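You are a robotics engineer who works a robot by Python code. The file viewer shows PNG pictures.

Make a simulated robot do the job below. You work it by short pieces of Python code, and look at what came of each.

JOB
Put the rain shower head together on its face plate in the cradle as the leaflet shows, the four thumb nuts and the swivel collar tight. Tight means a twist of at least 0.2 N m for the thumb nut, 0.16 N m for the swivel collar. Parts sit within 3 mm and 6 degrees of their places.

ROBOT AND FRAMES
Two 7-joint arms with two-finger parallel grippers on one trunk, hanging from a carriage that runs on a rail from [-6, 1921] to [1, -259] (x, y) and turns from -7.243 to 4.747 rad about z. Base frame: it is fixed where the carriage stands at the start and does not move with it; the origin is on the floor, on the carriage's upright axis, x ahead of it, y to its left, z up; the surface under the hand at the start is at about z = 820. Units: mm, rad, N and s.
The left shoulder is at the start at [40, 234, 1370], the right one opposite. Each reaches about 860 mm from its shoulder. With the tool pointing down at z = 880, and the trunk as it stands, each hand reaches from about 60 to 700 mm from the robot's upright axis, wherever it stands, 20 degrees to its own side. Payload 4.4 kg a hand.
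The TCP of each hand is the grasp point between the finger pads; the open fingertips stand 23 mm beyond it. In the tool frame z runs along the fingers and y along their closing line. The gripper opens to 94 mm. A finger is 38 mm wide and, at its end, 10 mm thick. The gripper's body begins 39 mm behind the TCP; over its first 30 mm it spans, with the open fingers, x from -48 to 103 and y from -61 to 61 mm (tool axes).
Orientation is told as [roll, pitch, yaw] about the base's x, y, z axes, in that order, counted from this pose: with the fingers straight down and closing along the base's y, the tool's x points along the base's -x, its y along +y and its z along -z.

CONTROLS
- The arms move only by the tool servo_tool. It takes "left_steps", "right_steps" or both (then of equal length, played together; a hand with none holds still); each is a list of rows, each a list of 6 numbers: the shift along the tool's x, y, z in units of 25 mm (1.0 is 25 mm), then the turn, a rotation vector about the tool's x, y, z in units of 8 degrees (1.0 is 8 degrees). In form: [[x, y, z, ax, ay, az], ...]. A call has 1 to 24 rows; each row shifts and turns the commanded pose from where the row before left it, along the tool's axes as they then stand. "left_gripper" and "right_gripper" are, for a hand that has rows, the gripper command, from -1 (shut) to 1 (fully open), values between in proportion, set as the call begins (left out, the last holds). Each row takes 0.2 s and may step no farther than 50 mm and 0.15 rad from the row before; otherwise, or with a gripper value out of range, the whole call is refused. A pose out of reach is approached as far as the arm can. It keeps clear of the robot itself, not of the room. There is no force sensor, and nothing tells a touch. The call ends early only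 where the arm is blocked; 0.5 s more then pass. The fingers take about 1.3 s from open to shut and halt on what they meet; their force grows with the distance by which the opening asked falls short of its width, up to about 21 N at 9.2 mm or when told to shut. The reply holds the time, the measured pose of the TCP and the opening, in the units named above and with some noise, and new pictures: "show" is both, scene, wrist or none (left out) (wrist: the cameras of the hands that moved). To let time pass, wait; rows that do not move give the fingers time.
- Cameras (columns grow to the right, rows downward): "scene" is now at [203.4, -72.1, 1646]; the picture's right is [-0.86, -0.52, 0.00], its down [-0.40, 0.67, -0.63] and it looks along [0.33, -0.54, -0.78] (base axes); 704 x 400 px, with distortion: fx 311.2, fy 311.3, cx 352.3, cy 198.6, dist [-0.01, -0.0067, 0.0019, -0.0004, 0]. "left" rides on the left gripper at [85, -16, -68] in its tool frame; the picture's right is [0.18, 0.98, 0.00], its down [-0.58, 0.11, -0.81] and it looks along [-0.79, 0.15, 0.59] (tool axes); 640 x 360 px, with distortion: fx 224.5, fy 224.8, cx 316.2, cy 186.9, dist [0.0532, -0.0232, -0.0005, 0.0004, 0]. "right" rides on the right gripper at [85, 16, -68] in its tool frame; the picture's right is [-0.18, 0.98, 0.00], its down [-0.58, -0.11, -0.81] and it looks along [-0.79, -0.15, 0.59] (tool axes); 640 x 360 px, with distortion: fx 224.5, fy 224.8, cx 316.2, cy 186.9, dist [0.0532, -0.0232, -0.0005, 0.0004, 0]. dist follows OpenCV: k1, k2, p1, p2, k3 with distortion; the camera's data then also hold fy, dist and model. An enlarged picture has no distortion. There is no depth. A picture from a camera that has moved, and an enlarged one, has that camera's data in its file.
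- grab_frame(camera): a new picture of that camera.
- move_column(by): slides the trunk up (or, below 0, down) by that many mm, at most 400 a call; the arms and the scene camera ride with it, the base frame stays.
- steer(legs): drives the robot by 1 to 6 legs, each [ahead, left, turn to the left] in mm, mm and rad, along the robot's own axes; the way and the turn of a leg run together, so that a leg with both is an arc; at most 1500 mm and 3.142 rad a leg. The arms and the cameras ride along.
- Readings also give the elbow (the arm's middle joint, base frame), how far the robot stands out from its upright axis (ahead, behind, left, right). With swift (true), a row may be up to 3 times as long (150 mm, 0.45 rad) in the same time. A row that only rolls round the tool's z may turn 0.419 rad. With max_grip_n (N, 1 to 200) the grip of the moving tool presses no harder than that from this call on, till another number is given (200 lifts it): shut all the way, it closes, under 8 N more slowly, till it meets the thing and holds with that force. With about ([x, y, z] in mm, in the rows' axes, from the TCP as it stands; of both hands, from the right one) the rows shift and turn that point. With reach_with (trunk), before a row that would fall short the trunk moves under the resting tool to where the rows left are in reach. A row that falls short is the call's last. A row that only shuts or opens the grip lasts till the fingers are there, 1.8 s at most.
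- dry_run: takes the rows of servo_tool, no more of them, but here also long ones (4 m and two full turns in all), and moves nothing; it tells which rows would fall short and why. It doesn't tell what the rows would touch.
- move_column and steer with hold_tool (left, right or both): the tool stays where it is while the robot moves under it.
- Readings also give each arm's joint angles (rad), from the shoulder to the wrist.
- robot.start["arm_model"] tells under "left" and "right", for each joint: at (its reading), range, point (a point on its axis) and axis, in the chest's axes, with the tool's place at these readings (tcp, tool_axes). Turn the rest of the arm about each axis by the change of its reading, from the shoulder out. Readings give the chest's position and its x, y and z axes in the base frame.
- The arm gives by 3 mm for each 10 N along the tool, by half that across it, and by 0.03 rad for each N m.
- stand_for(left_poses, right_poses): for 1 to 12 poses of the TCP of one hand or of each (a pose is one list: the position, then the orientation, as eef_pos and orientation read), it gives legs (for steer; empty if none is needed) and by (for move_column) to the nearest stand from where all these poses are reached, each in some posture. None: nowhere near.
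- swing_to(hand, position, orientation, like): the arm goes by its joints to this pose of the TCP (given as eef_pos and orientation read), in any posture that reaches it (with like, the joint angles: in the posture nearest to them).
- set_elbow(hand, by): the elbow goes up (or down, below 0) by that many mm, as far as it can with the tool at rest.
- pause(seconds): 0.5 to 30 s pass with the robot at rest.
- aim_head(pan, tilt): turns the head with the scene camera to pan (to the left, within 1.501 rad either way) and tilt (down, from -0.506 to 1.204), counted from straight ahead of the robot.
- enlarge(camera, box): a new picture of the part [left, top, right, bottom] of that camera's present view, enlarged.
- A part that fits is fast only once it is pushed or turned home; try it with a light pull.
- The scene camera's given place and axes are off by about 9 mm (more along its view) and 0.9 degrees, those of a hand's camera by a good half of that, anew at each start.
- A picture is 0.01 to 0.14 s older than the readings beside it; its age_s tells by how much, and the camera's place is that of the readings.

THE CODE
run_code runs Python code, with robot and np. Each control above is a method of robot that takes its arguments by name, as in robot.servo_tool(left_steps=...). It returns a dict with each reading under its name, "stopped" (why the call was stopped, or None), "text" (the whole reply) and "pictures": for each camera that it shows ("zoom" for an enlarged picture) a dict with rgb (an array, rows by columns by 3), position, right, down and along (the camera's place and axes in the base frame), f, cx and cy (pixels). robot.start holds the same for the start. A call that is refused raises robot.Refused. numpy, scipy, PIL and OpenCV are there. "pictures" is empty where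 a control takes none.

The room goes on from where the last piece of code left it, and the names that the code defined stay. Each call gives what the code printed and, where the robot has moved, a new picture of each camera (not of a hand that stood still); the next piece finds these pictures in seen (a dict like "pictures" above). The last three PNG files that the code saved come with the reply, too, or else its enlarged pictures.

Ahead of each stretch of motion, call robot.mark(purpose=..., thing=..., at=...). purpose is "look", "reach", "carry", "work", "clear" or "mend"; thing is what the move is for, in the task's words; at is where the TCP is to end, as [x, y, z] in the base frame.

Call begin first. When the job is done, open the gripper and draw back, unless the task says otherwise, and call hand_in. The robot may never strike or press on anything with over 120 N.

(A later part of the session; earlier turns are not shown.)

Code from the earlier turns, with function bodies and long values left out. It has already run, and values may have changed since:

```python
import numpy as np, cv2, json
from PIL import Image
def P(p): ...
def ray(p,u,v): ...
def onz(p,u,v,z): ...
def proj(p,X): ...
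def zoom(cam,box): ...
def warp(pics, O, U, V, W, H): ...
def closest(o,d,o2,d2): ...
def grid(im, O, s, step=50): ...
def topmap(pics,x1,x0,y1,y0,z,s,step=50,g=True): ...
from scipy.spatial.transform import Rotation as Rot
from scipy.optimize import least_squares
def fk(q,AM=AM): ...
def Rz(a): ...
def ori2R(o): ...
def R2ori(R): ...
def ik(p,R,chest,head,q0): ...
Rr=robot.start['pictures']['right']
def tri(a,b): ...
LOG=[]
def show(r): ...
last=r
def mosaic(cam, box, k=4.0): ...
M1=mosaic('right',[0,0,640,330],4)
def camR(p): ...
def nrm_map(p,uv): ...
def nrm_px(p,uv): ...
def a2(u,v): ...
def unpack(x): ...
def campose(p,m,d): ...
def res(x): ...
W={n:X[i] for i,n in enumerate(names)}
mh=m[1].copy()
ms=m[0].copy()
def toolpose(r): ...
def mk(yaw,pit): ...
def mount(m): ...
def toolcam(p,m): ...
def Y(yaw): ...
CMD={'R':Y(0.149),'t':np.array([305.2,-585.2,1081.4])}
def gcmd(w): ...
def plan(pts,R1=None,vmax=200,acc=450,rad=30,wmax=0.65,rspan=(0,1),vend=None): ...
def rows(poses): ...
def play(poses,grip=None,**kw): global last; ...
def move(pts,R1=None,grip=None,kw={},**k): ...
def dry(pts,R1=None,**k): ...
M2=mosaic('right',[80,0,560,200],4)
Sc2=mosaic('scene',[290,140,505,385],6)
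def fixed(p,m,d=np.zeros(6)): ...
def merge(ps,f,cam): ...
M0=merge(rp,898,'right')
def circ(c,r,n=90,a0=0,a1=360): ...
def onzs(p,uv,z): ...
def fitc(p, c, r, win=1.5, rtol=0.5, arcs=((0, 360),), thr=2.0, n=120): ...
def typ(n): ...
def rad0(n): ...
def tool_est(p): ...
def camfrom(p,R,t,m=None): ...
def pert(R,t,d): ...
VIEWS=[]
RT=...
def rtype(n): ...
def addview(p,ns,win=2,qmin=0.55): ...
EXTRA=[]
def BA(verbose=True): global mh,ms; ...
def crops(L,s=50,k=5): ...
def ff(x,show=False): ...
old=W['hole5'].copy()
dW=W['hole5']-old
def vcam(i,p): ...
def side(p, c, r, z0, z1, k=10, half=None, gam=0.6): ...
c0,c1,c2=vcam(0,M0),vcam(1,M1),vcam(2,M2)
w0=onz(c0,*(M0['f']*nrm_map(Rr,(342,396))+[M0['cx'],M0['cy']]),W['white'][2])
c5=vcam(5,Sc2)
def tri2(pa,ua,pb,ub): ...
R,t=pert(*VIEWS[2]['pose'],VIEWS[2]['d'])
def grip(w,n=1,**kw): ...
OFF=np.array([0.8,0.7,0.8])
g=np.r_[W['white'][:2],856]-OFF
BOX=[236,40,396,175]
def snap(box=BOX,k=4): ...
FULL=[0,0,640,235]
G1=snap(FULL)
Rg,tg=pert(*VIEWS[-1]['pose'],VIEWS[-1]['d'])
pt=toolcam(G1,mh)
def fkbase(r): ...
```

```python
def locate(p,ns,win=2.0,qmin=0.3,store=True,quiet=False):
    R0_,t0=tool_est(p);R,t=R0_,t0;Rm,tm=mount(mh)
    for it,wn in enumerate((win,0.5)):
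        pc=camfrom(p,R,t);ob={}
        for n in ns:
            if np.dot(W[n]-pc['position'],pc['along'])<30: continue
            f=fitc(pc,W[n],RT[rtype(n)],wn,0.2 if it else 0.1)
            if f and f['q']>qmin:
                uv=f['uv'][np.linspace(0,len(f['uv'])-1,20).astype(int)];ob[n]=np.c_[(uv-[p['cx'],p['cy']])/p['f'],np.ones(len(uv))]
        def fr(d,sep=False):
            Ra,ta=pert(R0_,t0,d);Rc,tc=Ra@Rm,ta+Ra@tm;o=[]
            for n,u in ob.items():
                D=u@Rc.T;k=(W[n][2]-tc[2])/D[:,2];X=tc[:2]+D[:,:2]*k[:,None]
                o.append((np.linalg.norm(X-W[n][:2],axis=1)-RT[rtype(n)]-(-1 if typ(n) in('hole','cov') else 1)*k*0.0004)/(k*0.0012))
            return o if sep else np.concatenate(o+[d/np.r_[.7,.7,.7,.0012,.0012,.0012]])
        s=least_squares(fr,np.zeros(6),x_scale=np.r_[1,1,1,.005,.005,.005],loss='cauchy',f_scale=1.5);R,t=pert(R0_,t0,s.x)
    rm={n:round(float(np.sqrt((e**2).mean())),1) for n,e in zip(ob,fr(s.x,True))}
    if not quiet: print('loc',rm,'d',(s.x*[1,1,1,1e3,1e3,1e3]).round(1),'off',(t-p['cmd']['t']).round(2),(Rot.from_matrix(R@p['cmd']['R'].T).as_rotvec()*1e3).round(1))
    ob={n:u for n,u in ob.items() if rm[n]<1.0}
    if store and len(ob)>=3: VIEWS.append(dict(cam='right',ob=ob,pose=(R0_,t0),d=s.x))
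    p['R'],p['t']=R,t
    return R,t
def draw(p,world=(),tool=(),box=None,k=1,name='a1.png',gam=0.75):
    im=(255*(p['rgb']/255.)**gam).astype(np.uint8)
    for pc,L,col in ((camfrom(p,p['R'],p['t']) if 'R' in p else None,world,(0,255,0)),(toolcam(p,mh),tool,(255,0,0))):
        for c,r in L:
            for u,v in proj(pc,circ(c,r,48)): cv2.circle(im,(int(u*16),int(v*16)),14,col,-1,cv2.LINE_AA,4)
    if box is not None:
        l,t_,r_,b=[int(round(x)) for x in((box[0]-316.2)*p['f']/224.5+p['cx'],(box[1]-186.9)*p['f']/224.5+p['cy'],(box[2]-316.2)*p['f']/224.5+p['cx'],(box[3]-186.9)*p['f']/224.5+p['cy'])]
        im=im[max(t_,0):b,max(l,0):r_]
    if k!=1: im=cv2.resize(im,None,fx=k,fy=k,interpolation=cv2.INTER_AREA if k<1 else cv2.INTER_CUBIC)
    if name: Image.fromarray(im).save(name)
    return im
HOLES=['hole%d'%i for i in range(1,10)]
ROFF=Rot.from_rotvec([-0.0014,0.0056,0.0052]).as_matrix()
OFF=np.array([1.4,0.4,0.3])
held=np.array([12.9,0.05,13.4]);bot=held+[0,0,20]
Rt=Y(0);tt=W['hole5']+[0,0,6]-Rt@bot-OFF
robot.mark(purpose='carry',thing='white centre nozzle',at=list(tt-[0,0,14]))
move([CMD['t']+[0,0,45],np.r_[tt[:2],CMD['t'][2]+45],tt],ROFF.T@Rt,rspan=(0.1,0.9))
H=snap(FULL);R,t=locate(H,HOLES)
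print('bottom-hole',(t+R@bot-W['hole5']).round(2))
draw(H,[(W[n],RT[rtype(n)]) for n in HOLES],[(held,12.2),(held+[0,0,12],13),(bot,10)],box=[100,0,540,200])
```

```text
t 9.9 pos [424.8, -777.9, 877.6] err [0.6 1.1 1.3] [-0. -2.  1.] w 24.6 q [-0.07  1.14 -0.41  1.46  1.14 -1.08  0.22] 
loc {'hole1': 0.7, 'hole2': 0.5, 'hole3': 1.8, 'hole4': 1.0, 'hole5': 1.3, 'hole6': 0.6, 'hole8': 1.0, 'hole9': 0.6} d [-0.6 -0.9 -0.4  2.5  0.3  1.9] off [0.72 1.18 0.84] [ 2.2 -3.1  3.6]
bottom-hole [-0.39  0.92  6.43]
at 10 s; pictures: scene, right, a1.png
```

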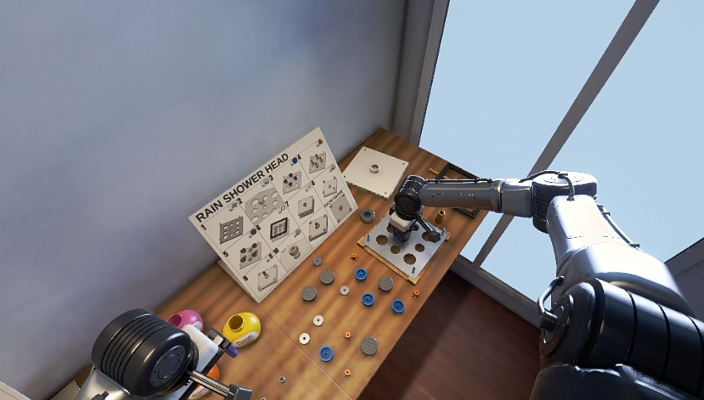

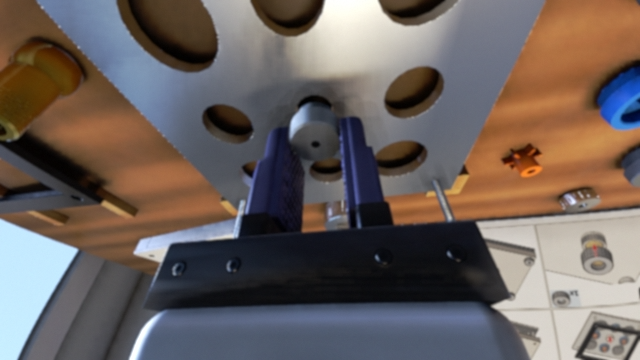

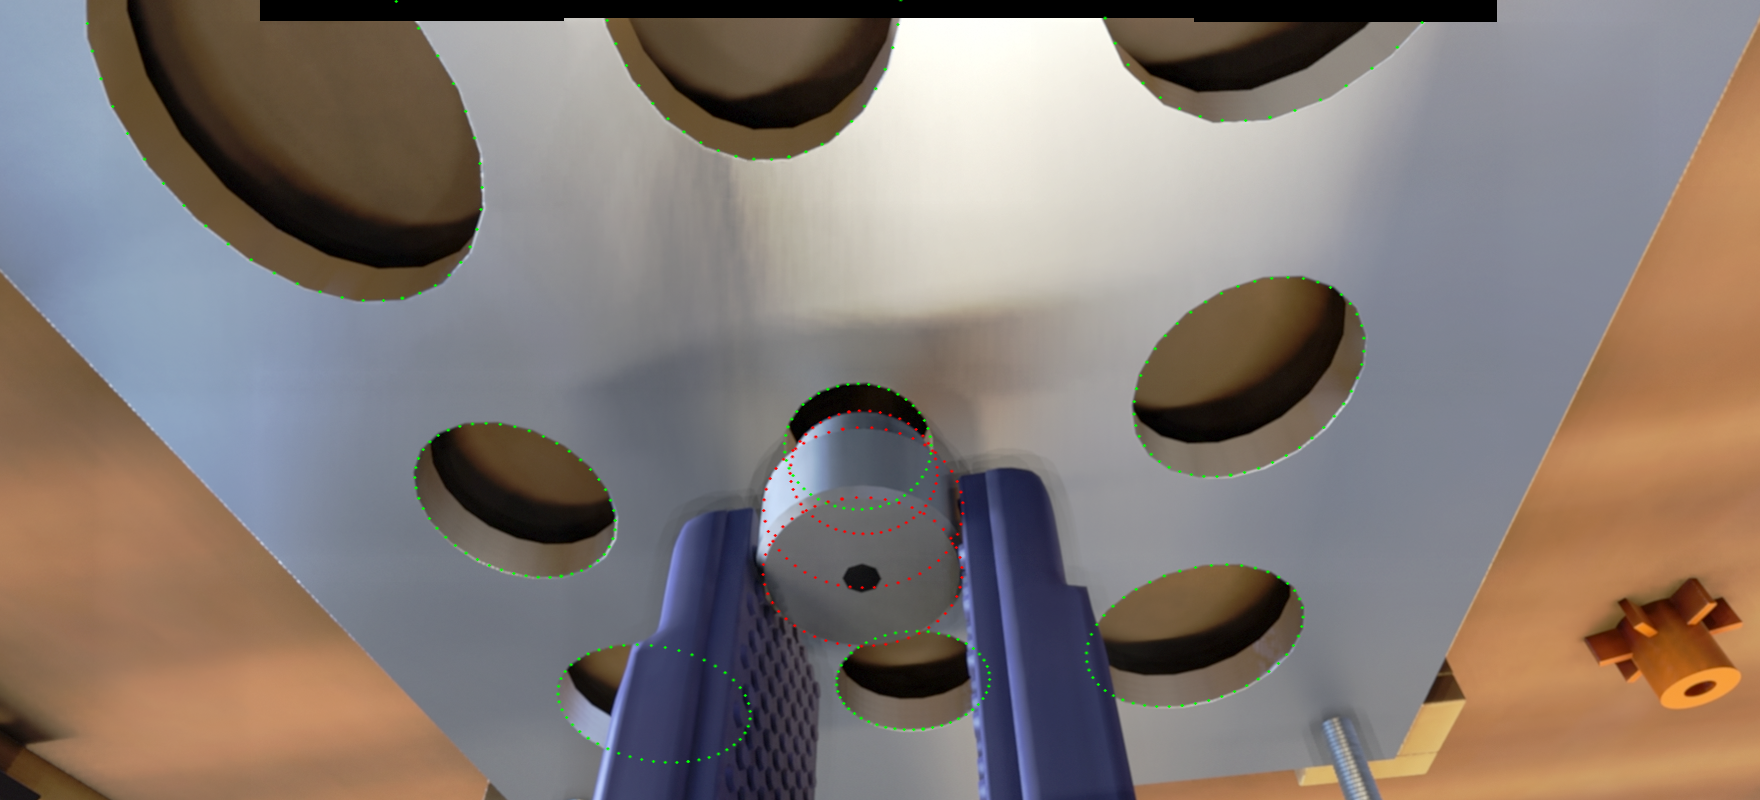

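```python
import inspect
src=inspect.getsource(locate) if False else None
BA()
R,t=pert(*VIEWS[-1]['pose'],VIEWS[-1]['d']);e=t+R@bot-W['hole5'];print(e)
d=-e+[0,0,0.8]
move([CMD['t']+[d[0],d[1],-2],CMD['t']+d],vmax=25,rad=2)
H=snap([64,0,576,200]);R,t=locate(H,HOLES)
print('bottom-hole',(t+R@bot-W['hole5']).round(2))
draw(H,[(W[n],RT[rtype(n)]) for n in HOLES],[(held,12.2),(held+[0,0,12],13),(bot,10)],box=[260,80,370,170],k=2)
```

```text
rms 0.32 mount [ 88.18  15.19 -68.78] [-0.7 -4.  -4.7] sd [0.33 0.71 0.75] [0.7 1.4 1.1]
{'cov': np.float64(839.48), 'cup': np.float64(839.35), 'disc': np.float64(838.51), 'hole': np.float64(837.55), 'nut': np.float64(832.39), 'rot': np.float64(837.24)} {'cov': np.float64(3.78), 'cup': np.float64(16.98), 'disc': np.float64(20.98), 'holeL': np.float64(18.28), 'holeM': np.float64(14.3), 'holeS': np.float64(10.31), 'nut': np.float64(12.48), 'rot': np.float64(5.99)}
[[0.1, -0.9, 0.4, 0.2, -0.3, 0.1], [0.2, 0.8, 0.1, -0.7, 0.5, -0.4], [-0.1, 0.0, -0.5, 0.2, -1.2, -0.6], [0.3, 0.2, 0.2, -0.1, 0.2, -0.0], [-0.1, -0.1, 0.1, 0.2, 0.1, 0.1], [-0.1, -0.0, -0.2, -0.1, -0.2, 0.1], [-0.0, 0.2, 0.2, -0.6, 0.4, 0.4], [-0.2, -0.3, -0.2, 0.8, 0.4, 0.5]]
[-0.32524383  0.82842392  6.28864809]
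t 10.6 pos [426.5, -778.3, 871.6] err [2.  1.6 0.7] [-2. -2.  3.] w 24.6 q [-0.06  1.13 -0.42  1.44  1.14 -1.08  0.21] 
loc {'hole1': 0.4, 'hole2': 0.5, 'hole3': 0.7, 'hole4': 0.8, 'hole5': 1.1, 'hole6': 0.4, 'hole8': 1.0, 'hole9': 0.5} d [-0.2 -0.3  1.4  0.6 -1.3  0.6] off [1.56 0.93 2.31] [-0.7 -4.1  4.1]
bottom-hole [ 0.51 -0.9   2.09]
at 11 s; pictures: scene, right, a1.png
```

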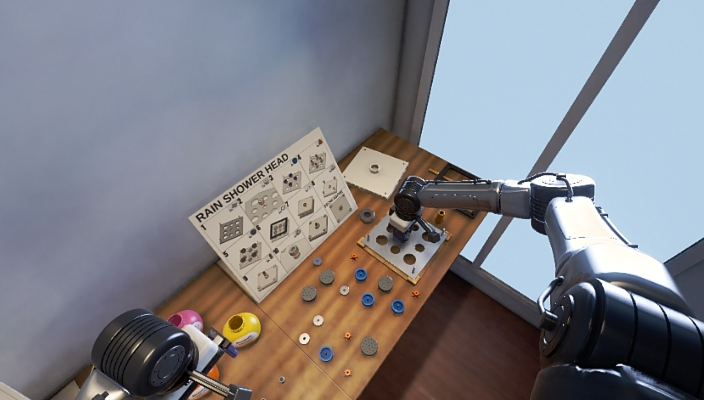

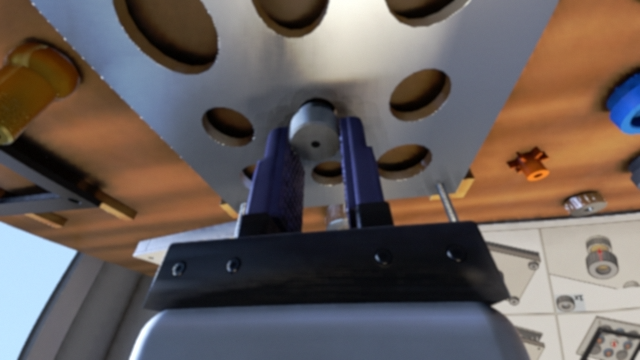

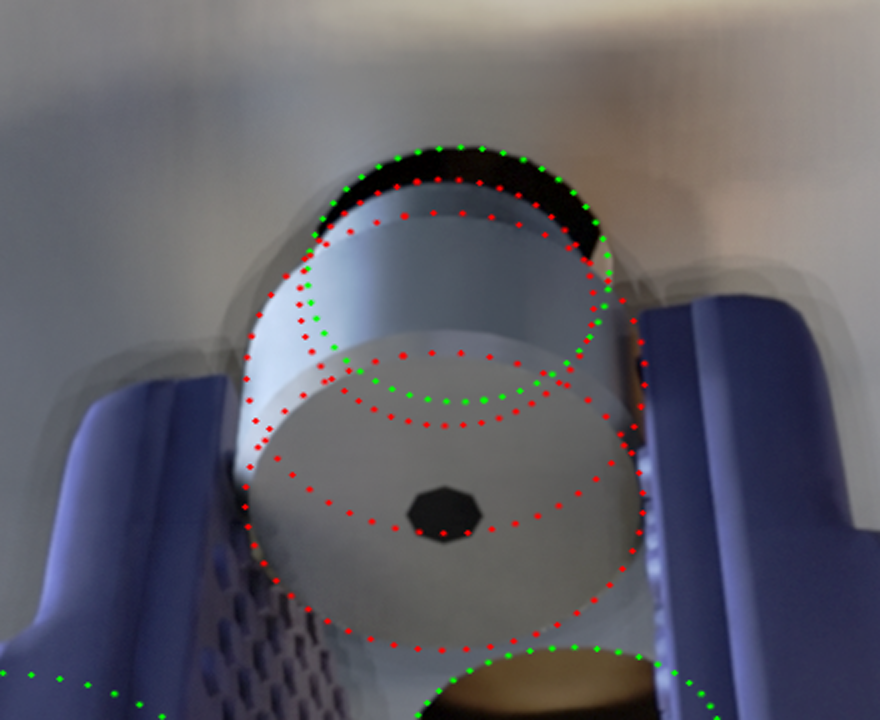

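```python
def fresh(cam='right'):
    p=robot.grab_frame(camera=cam)['pictures'][cam];return p
p=fresh();print(p['age_s'],p['position'],H['position'],last['right_joint angles'],LOG[-2]['right_joint angles'])
t0=CMD['t'].copy();Rc=CMD['R']
play([(Rc,t0+[-0.4,0.7,-0.3]),(Rc,t0+[-0.4,0.7,-1.2]),(Rc,t0+[-0.4,0.7,-1.2]),(Rc,t0+[-0.4,0.7,-1.2])])
print(last['right_joint angles'])
H=snap([64,0,576,200]);R,t=locate(H,HOLES)
print('bottom-hole',(t+R@bot-W['hole5']).round(2))
draw(H,[(W[n],RT[rtype(n)]) for n in HOLES],[(held,12.2),(held+[0,0,12],13),(bot,10)],box=[260,80,370,170],k=2)
```

```text
0.115 [ 340.5 -762.9  939.2] [ 340.5 -762.9  939.2] [-0.056, 1.131, -0.415, 1.44, 1.14, -1.075, 0.211] [-0.066, 1.143, -0.41, 1.459, 1.145, -1.077, 0.223]
t 11.5 pos [425.4, -778.5, 870.1] err [1.3 0.7 0.4] [-0. -4.  3.] w 24.6 q [-0.06  1.13 -0.42  1.44  1.14 -1.07  0.21] 
[-0.059, 1.131, -0.415, 1.438, 1.141, -1.07, 0.209]
loc {'hole1': 0.4, 'hole2': 0.4, 'hole3': 1.3, 'hole4': 0.8, 'hole5': 2.3, 'hole6': 0.4, 'hole8': 1.0, 'hole9': 0.5} d [-0.4 -0.4  0.7  0.4 -0.8 -0.3] off [1.22 0.28 1.47] [ 0.1 -5.   3.2]
bottom-hole [-0.2  -0.82  0.04]
at 12 s; pictures: scene, a1.png
```

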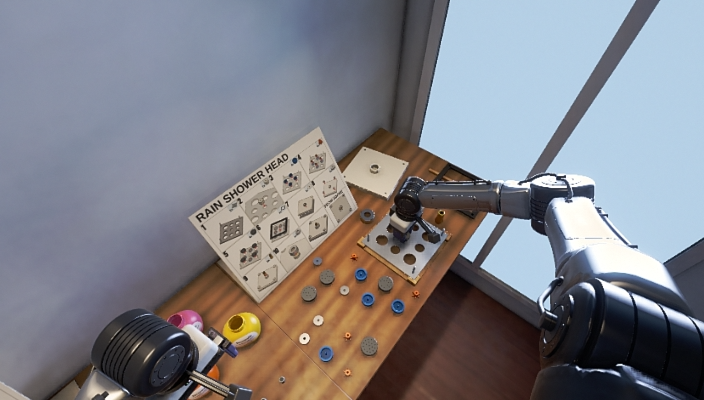

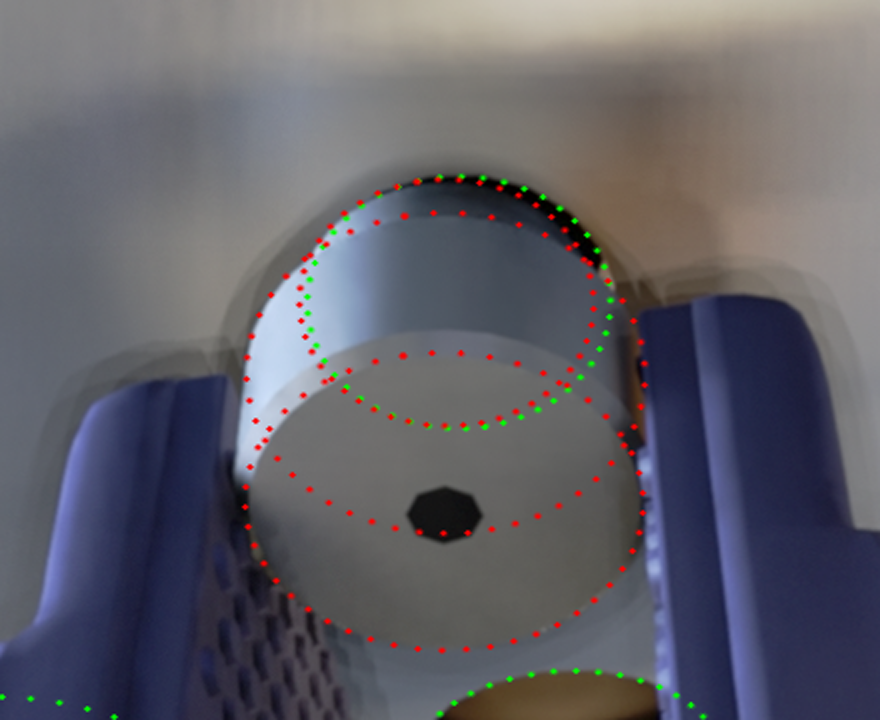

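```python
def rel(L,**kw):
    t0=CMD['t'].copy();Rc=CMD['R'];return play([(Rc,t0+np.array(d,float)) for d in L],**kw)
rel([[0.1,0.8,-0.2],[0.2,0.9,-1.2],[0.2,0.9,-3],[0.2,0.9,-5],[0.2,0.9,-5]])
H=snap([64,0,576,200]);R,t=locate(H,[h for h in HOLES if h!='hole5'])
print('bottom-hole',(t+R@bot-W['hole5']).round(2))
draw(H,[(W[n],RT[rtype(n)]) for n in HOLES],[(held,12.2),(held+[0,0,12],13),(bot,10)],box=[260,80,370,170],k=2)
```

```text
t 12.6 pos [426.1, -777.7, 865.9] err [1.8 0.6 1.2] [-2. -2.  1.] w 24.6 q [-0.05  1.12 -0.42  1.42  1.13 -1.07  0.2 ] 
loc {'hole1': 0.5, 'hole2': 0.5, 'hole3': 0.8, 'hole4': 0.8, 'hole6': 0.8, 'hole8': 1.0, 'hole9': 0.5} d [-0.3 -0.2  0.3  1.5 -0.1  0.9] off [1.25 0.04 1.07] [-0.7 -2.9  3.2]
bottom-hole [-0.03 -0.18 -5.34]
at 13 s; pictures: scene, right, a1.png
```

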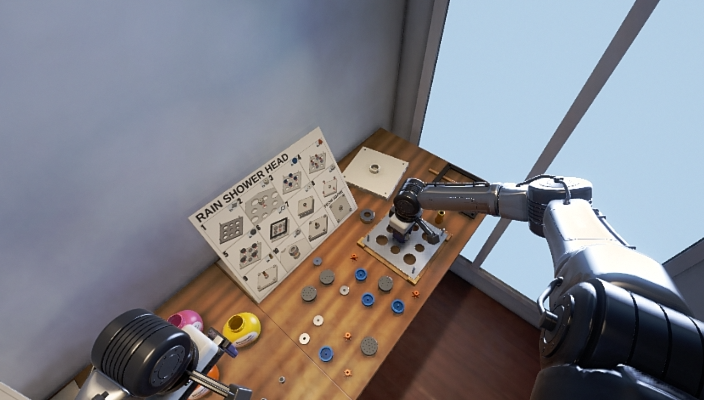

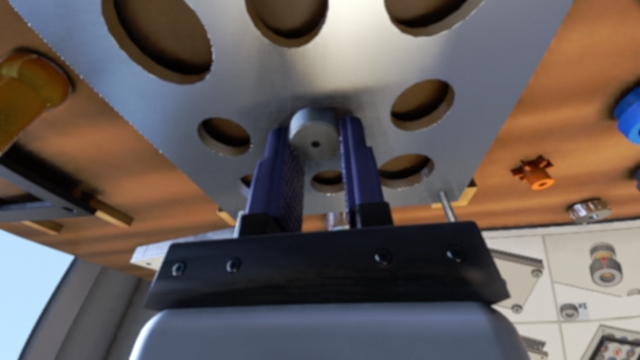

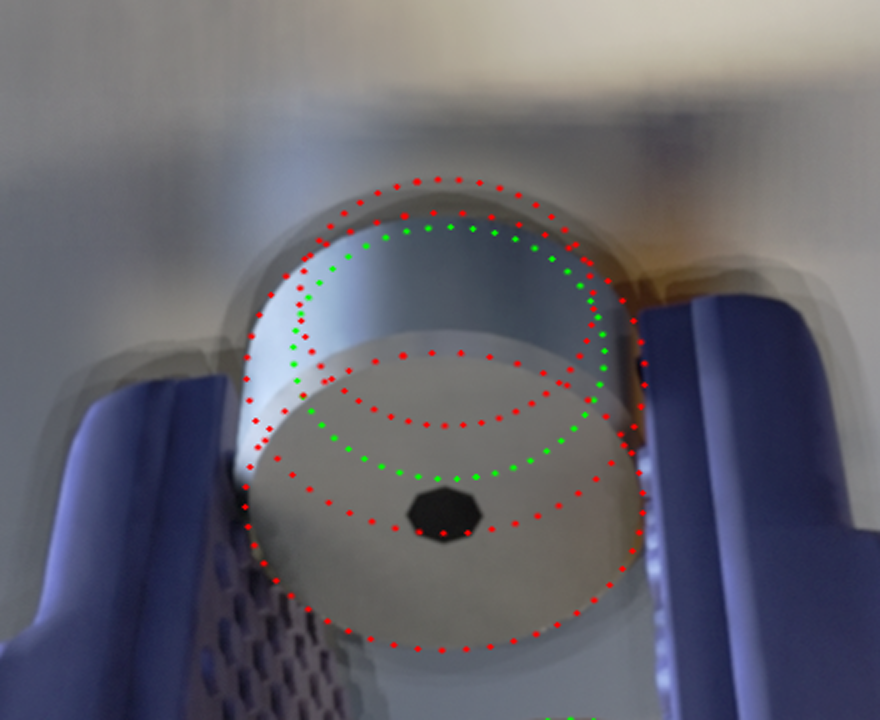

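```python
rel([[0,0,-2],[0,0,-4],[0,0,-6],[0,0,-6]])
H=snap([64,0,576,200]);R,t=locate(H,[h for h in HOLES if h!='hole5'])
print('bottom-hole',(t+R@bot-W['hole5']).round(2))
h=fitc(toolcam(H,mh),held,2.25,1.5,0.2);print(h['c'],h['r'])
draw(H,[(W['hole5'],13)],[(held,12.2),(held+[0,0,12],13)],box=[260,80,370,170],k=2)
```

```text
t 13.6 pos [425.6, -777.4, 863.2] err [1.3 0.9 4.5] [1. 8. 1.] w 24.6 q [-0.04  1.11 -0.43  1.41  1.13 -1.08  0.2 ] 
loc {'hole1': 0.7, 'hole2': 0.5, 'hole3': 0.9, 'hole4': 1.1, 'hole6': 0.5, 'hole7': 0.8, 'hole8': 0.8, 'hole9': 0.6} d [-0.4 -0.6  0.7 -0.6 -5.4  0.7] off [1.22 0.36 4.47] [0.  2.7 2.4]
bottom-hole [-0.25  0.17 -7.87]
[12.85096392  0.07086397 13.4       ] 2.2514956234745203
at 14 s; pictures: scene, a1.png
```

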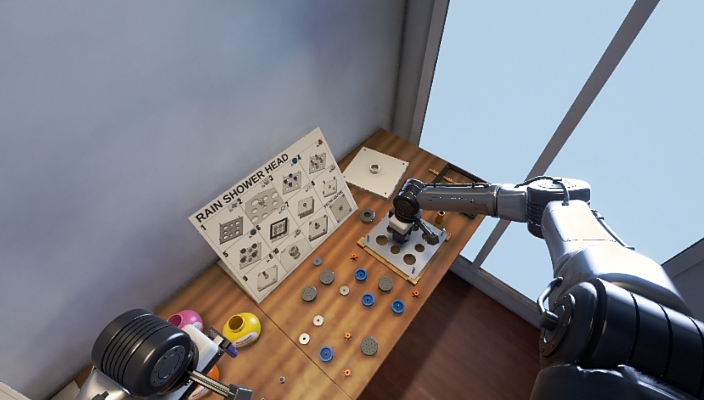

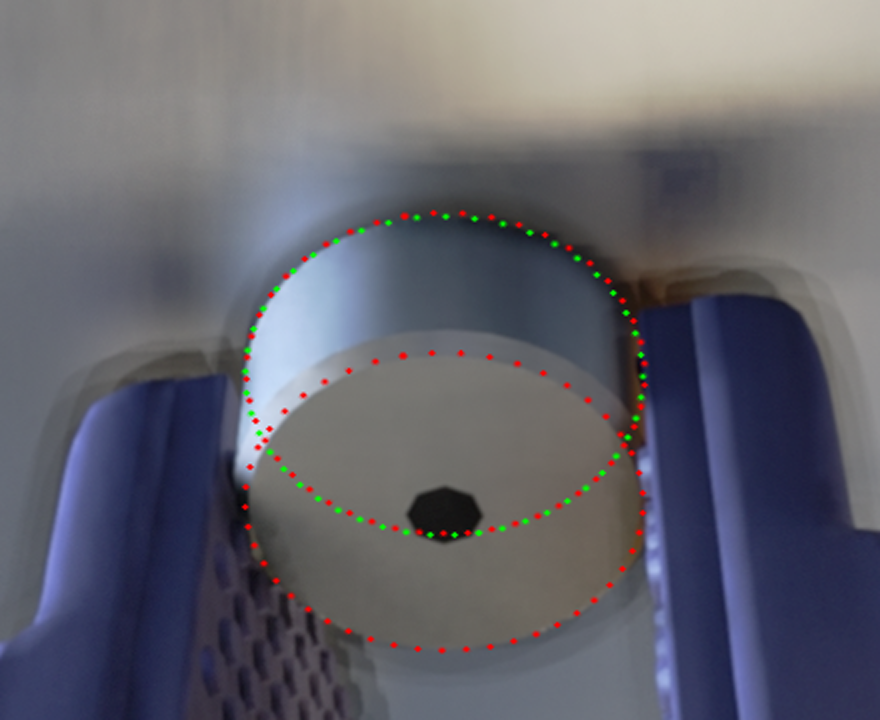

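```python
OFF=np.array([1.2,0.3,1.0]);ROFF=Rot.from_rotvec([-0.0007,0.0,0.0035]).as_matrix()
def RC(yaw): return ROFF.T@Y(yaw)
def goto_pick(n,ztcp,yaw,w,zc=900,dx=0,thing='',wrel=None):
    g=np.r_[W[n][:2],ztcp]-Y(yaw)@[dx,0,0]-OFF
    robot.mark(purpose='reach',thing=thing,at=[float(a) for a in g])
    move([np.r_[CMD['t'][:2],zc],np.r_[g[:2],zc],g],RC(yaw),grip=w,rspan=(0.08,0.85),rad=22)
def release(w,up=0,thing=''):
    robot.mark(purpose='clear',thing=thing,at=[float(a) for a in CMD['t']+[0,0,up]])
    rel([[0,0,up*0.5],[0,0,up],[0,0,up]],grip=w)
def inhand(p,r,c0,win=3,arcs=((0,360),)):
    pt=toolcam(p,mh);f=fitc(pt,c0,r,win,0.8,arcs=arcs);o=pt['position'];c=o+(f['c']-o)*r/f['r']
    f=fitc(pt,c,r,0.5,0.2,arcs=arcs);c=o+(f['c']-o)*r/f['r'];return c,f
release(40,2.0,'white centre nozzle')
goto_pick('cup3',855.8,0,50,thing='blue cup')
G=snap(FULL);R,t=locate(G,['cup2','disc3','nut3','disc2','rot3','hole7','hole4','cup4','nut4'])
print('expected in hand',(R.T@(W['cup3']-t)).round(2));c,f=inhand(G,17.05,R.T@(W['cup3']-t));print(c.round(2),f['q'])
draw(G,[(W['cup3'],17)],[],box=[160,20,480,190],k=0.7)
```

```text
t 14.7 pos [426.2, -778.3, 860.5] err [ 1.9 -0.  -0.2] [-3.  4. -1.] w 40.6 q [-0.04  1.1  -0.43  1.41  1.13 -1.07  0.2 ] 
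t 16.7 pos [442.2, -601.5, 854.4] err [ 1.8 -0.6 -0.4] [-3. -2. -3.] w 50.3 q [ 0.11  0.88 -0.57  1.65  0.82 -1.3   0.58] 
loc {'cup2': 0.4, 'disc3': 0.5, 'nut3': 0.3, 'disc2': 1.3, 'rot3': 0.3, 'hole4': 0.5} d [ 0.   0.3  0.2  2.4  1.4 -0.2] off [1.31 0.31 0.11] [ 0.9 -0.5 -1.7]
expected in hand [ 0.11 -0.04 15.57]
[-0.52 -0.15 16.32] 0.95
at 17 s; pictures: scene, right, a1.png
```

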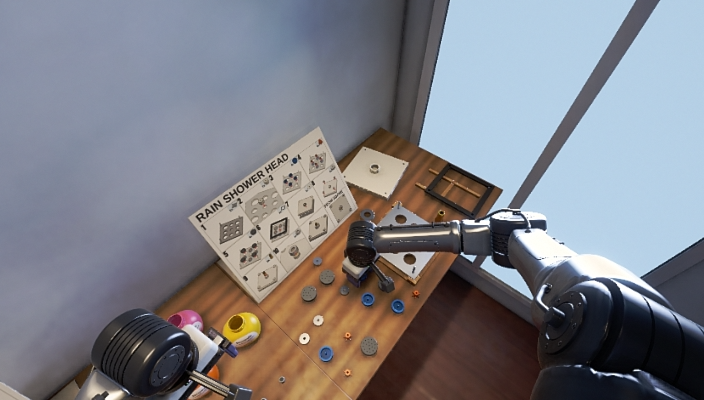

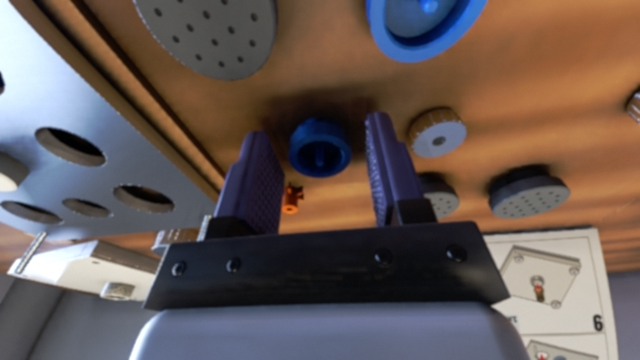

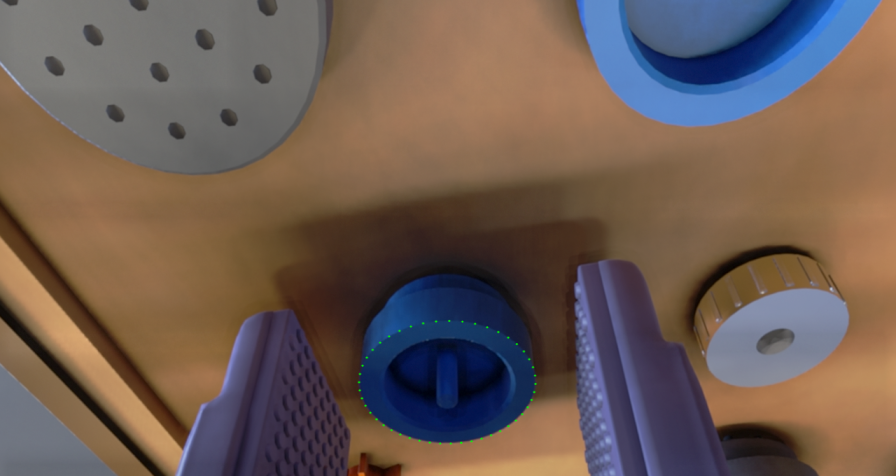

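```python
def carry(dest,bot,yaw,hov,zc,thing,settle=1):
    tt=np.array(dest)+[0,0,hov]-Y(yaw)@bot-OFF
    robot.mark(purpose='carry',thing=thing,at=[float(a) for a in tt-[0,0,hov+8]])
    ps=plan([np.r_[CMD['t'][:2],zc],np.r_[tt[:2],zc],tt],RC(yaw),rspan=(0.1,0.8),rad=22)
    play(ps+[ps[-1]]*settle)
held=R.T@(W['cup3']-t);held[1]=0
grip(0)
carry(W['hole2'],held+[0,0,17],0,8,915,'blue cup')
H=snap(FULL);R,t=locate(H,[h for h in HOLES if h not in('hole5','hole2')])
f=fitc(toolcam(H,mh),held,16.95,1.5,0.3);print(held.round(2),f['c'].round(2),f['r'],f['q']);held=f['c'];bot=held+[0,0,17]
print('bottom-hole',(t+R@bot-W['hole2']).round(2))
draw(H,[(W[n],RT[rtype(n)]) for n in HOLES],[(held,17),(held+[0,0,9],17),(bot,14)],box=[160,0,480,190],k=0.9)
```

```text
t 17.9 pos [441.9, -601.4, 854.4] err [ 1.5 -0.5 -0.4] [-3. -2. -3.] w 33.0 q [ 0.11  0.88 -0.57  1.65  0.82 -1.3   0.58] 
t 20.4 pos [463.9, -777.0, 878.8] err [0.  1.1 1.7] [-3. -2. -3.] w 33.0 q [ 0.09  1.06 -0.43  1.33  1.11 -1.17  0.15] 
loc {'hole1': 1.2, 'hole3': 0.7, 'hole4': 0.8, 'hole6': 0.7} d [-0.1  0.5 -0.1  0.6 -0.6  0.9] off [0.92 1.39 1.38] [-1.3 -3.7 -1.1]
[ 0.11  0.   15.57] [-0.62 -0.03 15.57] 16.961490190405442 0.7416666666666667
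bottom-hole [0.58 1.04 8.38]
at 20 s; pictures: scene, right, a1.png
```

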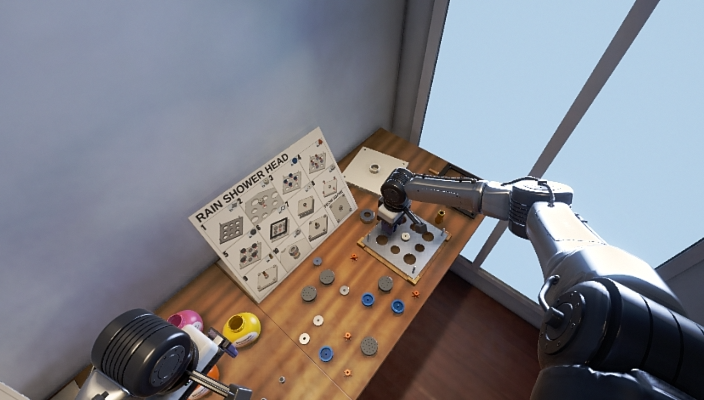

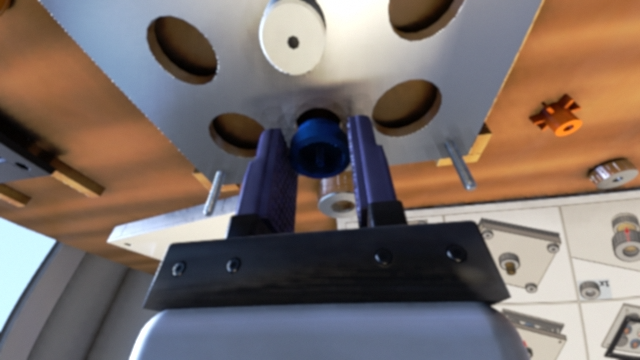

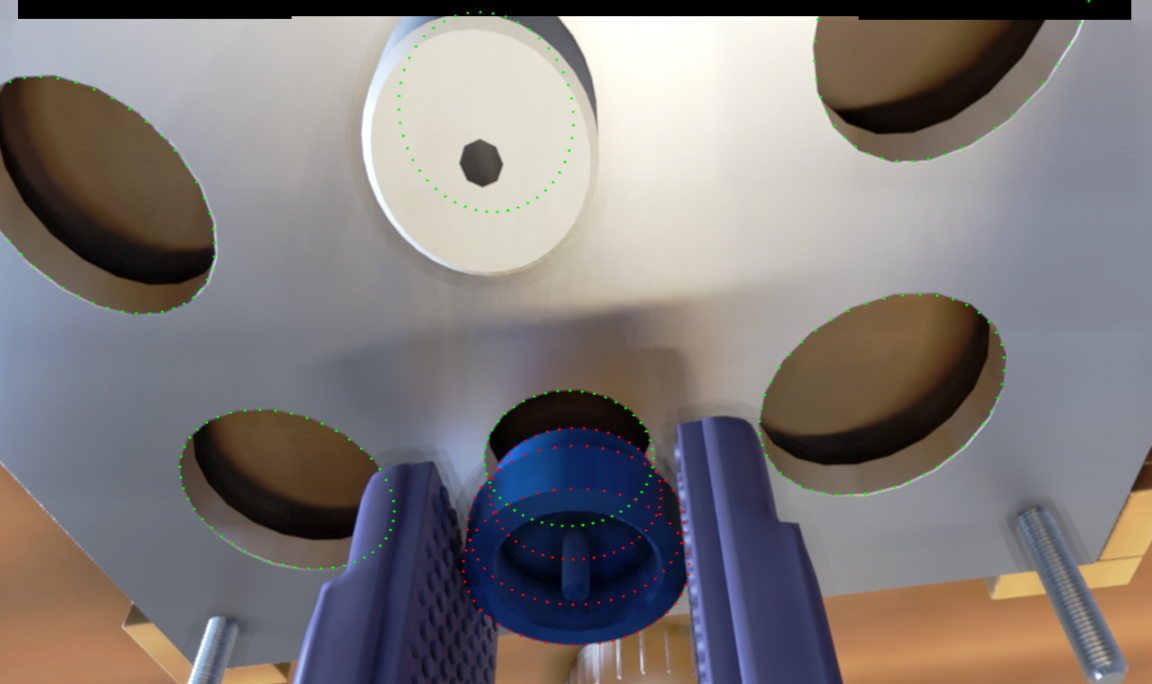

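```python
held=np.array([-0.45,0,15.4]);bot=held+[0,0,17];e=t+R@bot-W['hole2'];print(e)
def descend(e,depth,v=3.0,settle=1):
    h=e[2];n=max(2,int(np.ceil((h+depth)/v)));L=[]
    for z in np.linspace(0,h+depth,n+1)[1:]:
        f=min(1,z/max(h-1.5,0.5));L.append([-e[0]*f,-e[1]*f,-z])
    rel(L+[L[-1]]*settle)
descend(e,3.5)
HB=[64,0,576,200]
H=snap(HB);R,t=locate(H,['hole1','hole3','hole4','hole6'])
f=fitc(toolcam(H,mh),held,16.95,1.5,0.3);print(f['c'].round(2),f['r'],f['q'])
print('bottom-hole',(t+R@bot-W['hole2']).round(2))
draw(H,[(W['hole2'],14.3)],[(held,17),(held+[0,0,9],17),(bot,14)],box=[260,80,380,185],k=1.3)
```

```text
[0.40636835 1.07317796 8.54953393]
t 21.6 pos [464.7, -777.8, 869.4] err [1.2 1.4 4.3] [ 0. -2. -3.] w 33.0 q [ 0.1   1.04 -0.44  1.3   1.1  -1.16  0.13] 
loc {'hole1': 0.7, 'hole3': 0.5, 'hole4': 0.9, 'hole6': 0.8} d [-0.3  0.  -0.2 -1.3  0.3  0.1] off [0.97 0.59 4.57] [-1.6 -1.5 -2.6]
[-4.40e-01  1.00e-02  1.54e+01] 16.943049395451773 0.75
bottom-hole [-0.02 -0.82 -0.31]
at 22 s; pictures: scene, right, a1.png
```

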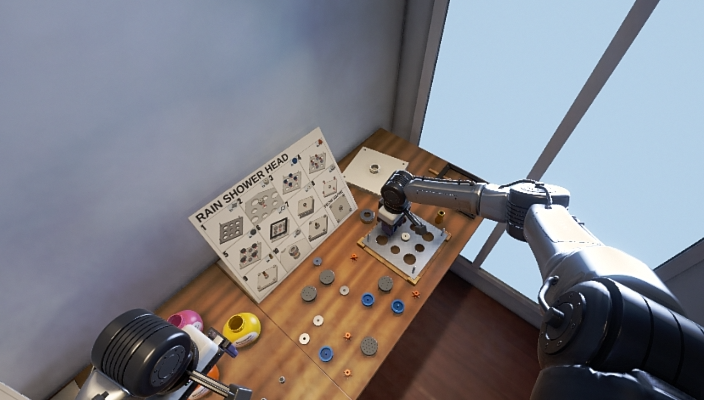

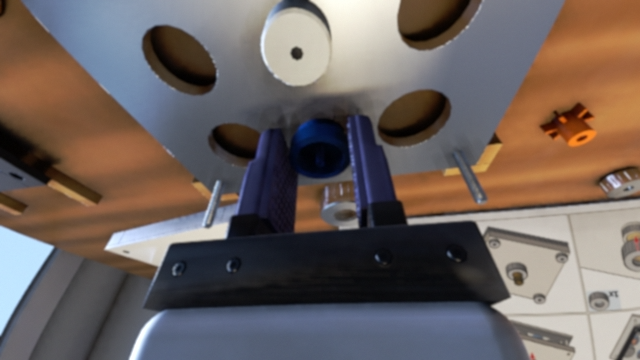

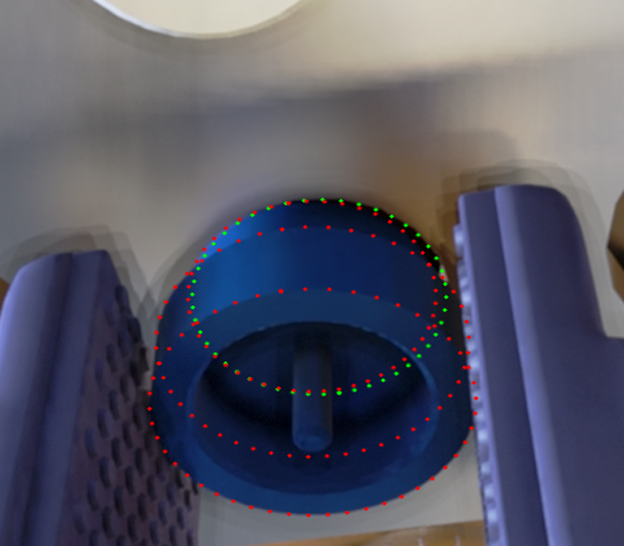

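```python
rel([[0,0.6,2.0],[0,1.2,2.2],[0,1.2,1.0],[0,1.1,-1],[0,1.1,-1]])
H=snap(HB);R,t=locate(H,['hole1','hole3','hole4','hole6'])
print('bottom-hole',(t+R@bot-W['hole2']).round(2))
draw(H,[(W['hole2'],14.3)],[(held,17),(held+[0,0,9],17),(bot,14)],box=[260,80,380,185],k=1.3)
```

```text
t 22.8 pos [465.1, -777.3, 863.8] err [ 1.6  0.8 -0.3] [ 1. -2. -3.] w 33.0 q [ 0.11  1.03 -0.44  1.29  1.1  -1.15  0.12] 
loc {'hole1': 1.0, 'hole3': 0.5, 'hole4': 0.8, 'hole6': 0.7} d [-0.4  0.3  0.4 -1.1 -0.8  0.7] off [1.08 0.68 0.78] [-1.  -3.  -0.9]
bottom-hole [ 0.13  0.39 -5.1 ]
at 23 s; pictures: scene, right, a1.png
```

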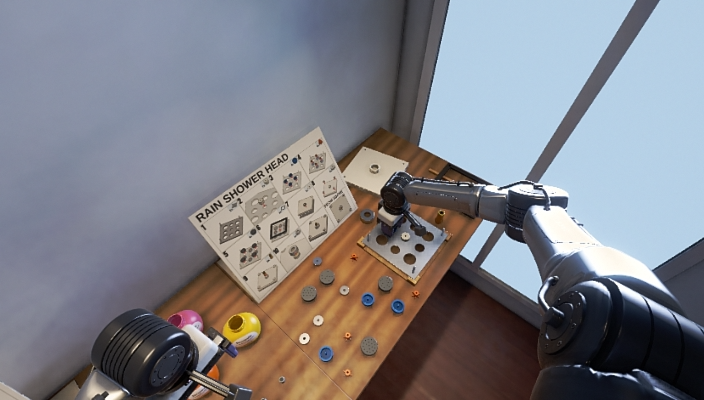

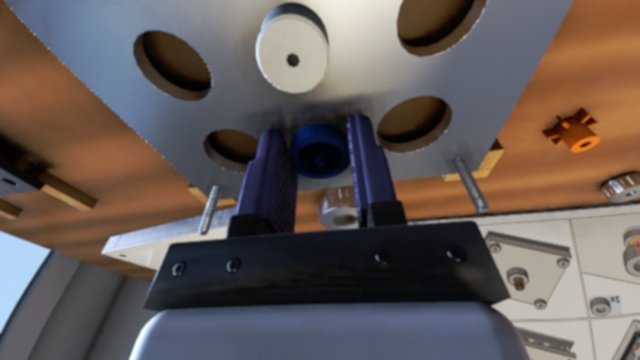

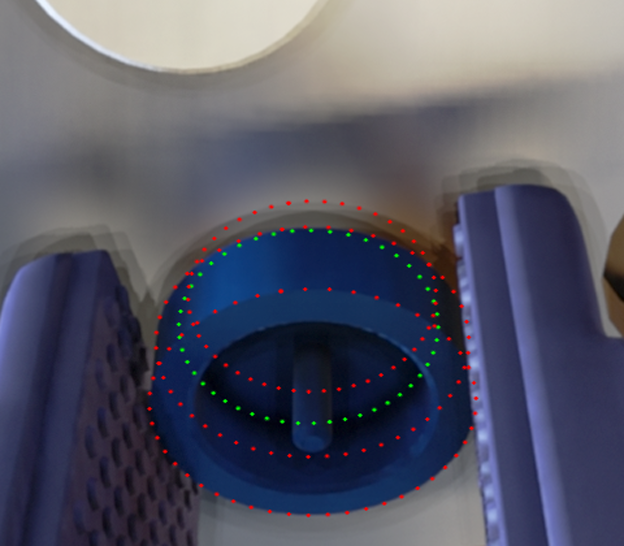

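```python
def press(d,lat=(0,0)):
    n=int(np.ceil(d/2.5));L=[[lat[0],lat[1],-d*(i+1)/n] for i in range(n)];rel(L+[L[-1]])
TABLE=[n for n in W if typ(n) in('nut','disc','cup','rot')];TABLE.remove('cup3')
OPEN=[h for h in HOLES if h not in('hole5','hole2')];PLACED=[]
def visible(p,ns):
    pc=camfrom(p,*tool_est(p));o=[];h,w=p['rgb'].shape[:2]
    for n in ns:
        d=np.dot(W[n]-pc['position'],pc['along']);u,v=proj(pc,W[n])[0]
        if d>30 and -80<u<w+80 and -80<v<h and np.linalg.norm(W[n]-pc['position'])<290: o.append(n)
    return o
def pick(n,ztcp,yaw,w,r,zc=900,dx=0,thing='',kw={}):
    goto_pick(n,ztcp,yaw,w,zc,dx,thing)
    G=snap([236,90,396,180]);R,t=tool_est(G);ex=R.T@(W[n]-t);f=fitc(toolcam(G,mh),ex,r,3,0.3)
    G['R'],G['t']=R,t;draw(G,[],[(ex,r)],name='a0.png')
    print('before grip',ex.round(1),None if f is None else (f['c'].round(1),round(f['q'],2)))
    if f is None or f['q']<0.4: raise RuntimeError('part not where expected')
    grip(0,**kw)
    if n in TABLE: TABLE.remove(n)
    G=snap(FULL);R,t=locate(G,visible(G,TABLE+OPEN+PLACED));ex=R.T@(W[n]-t);f=fitc(toolcam(G,mh),ex,r,2,0.3)
    print('in hand',ex.round(2),f['c'].round(2),round(f['r'],2),round(f['q'],2))
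    return f['c'],G
def look(dest,held,r,L,skip=(),box=HB,win=1.0):
    H=snap(box);R,t=locate(H,[n for n in visible(H,OPEN+PLACED) if n not in skip])
    f=fitc(toolcam(H,mh),held,r,win,0.3);bot=f['c']+[0,0,L];e=t+R@bot-dest
    print('held',f['c'].round(2),round(f['r'],2),round(f['q'],2),'bottom-target',e.round(2))
    return H,f['c'],e
press(6.0,(0,-0.2))
H,held,e=look(W['hole2'],held,16.95,17)
assert e[2]<-7.5
release(46,2.0,'blue cup')
held,G=pick('cup2',856.3,0,50,16.95,thing='blue cup')
carry(W['hole6'],held+[0,0,17],0,8,915,'blue cup',settle=3)
H,held,e=look(W['hole6'],held,16.95,17,skip=['hole6'],box=FULL)
draw(H,[(W[n],RT[rtype(n)]) for n in OPEN],[(held,17),(held+[0,0,9],17),(held+[0,0,17],14)],box=[160,0,520,190],k=0.7)
```

```text
t 23.7 pos [465.8, -776.3, 860.1] err [2.3 2.  2. ] [-1. -2. -4.] w 33.0 q [ 0.11  1.02 -0.44  1.28  1.1  -1.15  0.12] 
loc {'hole1': 1.2, 'hole3': 1.5, 'hole4': 1.3, 'hole6': 0.6} d [-0.9 -0.9  1.1  1.1  1.4  2.6] off [1.26 0.84 3.5 ] [ 1.6 -1.3  0.1]
held [-0.47 -0.02 15.4 ] 16.97 0.79 bottom-target [ 0.27  0.41 -8.38]
t 24.6 pos [465.9, -776.0, 859.7] err [ 2.4  2.3 -0.4] [-1.  0. -3.] w 45.6 q [ 0.11  1.02 -0.45  1.28  1.09 -1.15  0.12] 
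t 27.0 pos [381.5, -556.8, 855.2] err [ 0.5  0.7 -0.1] [-1.  0. -3.] w 49.8 q [ 0.    0.89 -0.6   1.85  0.73 -1.32  0.76] 
before grip [-0.2 -0.2 16.7] (array([ 0.2,  0.9, 16.7]), np.float64(0.98))
t 28.0 pos [381.5, -557.1, 855.5] err [0.5 0.4 0.2] [-1.  0. -3.] w 33.2 q [ 0.    0.89 -0.6   1.85  0.73 -1.32  0.76] 
loc {'nut1': 0.4, 'nut2': 0.4, 'nut3': 0.9, 'disc3': 0.5, 'cup4': 0.5, 'rot2': 0.3, 'hole4': 0.8, 'hole7': 1.0} d [-0.  -0.9  0.2  0.4 -1.   0.7] off [ 0.98 -0.67  1.19] [-0.2 -1.7 -1.5]
in hand [-0.19  0.97 17.15] [-0.13  0.03 17.15] 16.9 0.84
t 30.9 pos [413.6, -828.9, 879.4] err [1.8 1.3 0.7] [-1.  0. -3.] w 33.2 q [-0.11  1.19 -0.39  1.35  1.26 -1.02  0.08] 
loc {'hole1': 0.5, 'hole3': 0.6, 'hole4': 0.6, 'hole7': 0.6, 'hole8': 0.5, 'hole9': 0.7} d [-0.3  0.1  0.3 -0.5 -0.7  0.3] off [1.16 0.59 0.44] [-1.5 -1.8 -1.7]
held [-0.12  0.02 17.15] 16.9 0.7 bottom-target [0.01 0.26 7.44]
at 31 s; pictures: scene, right, a0.png, a1.png
```

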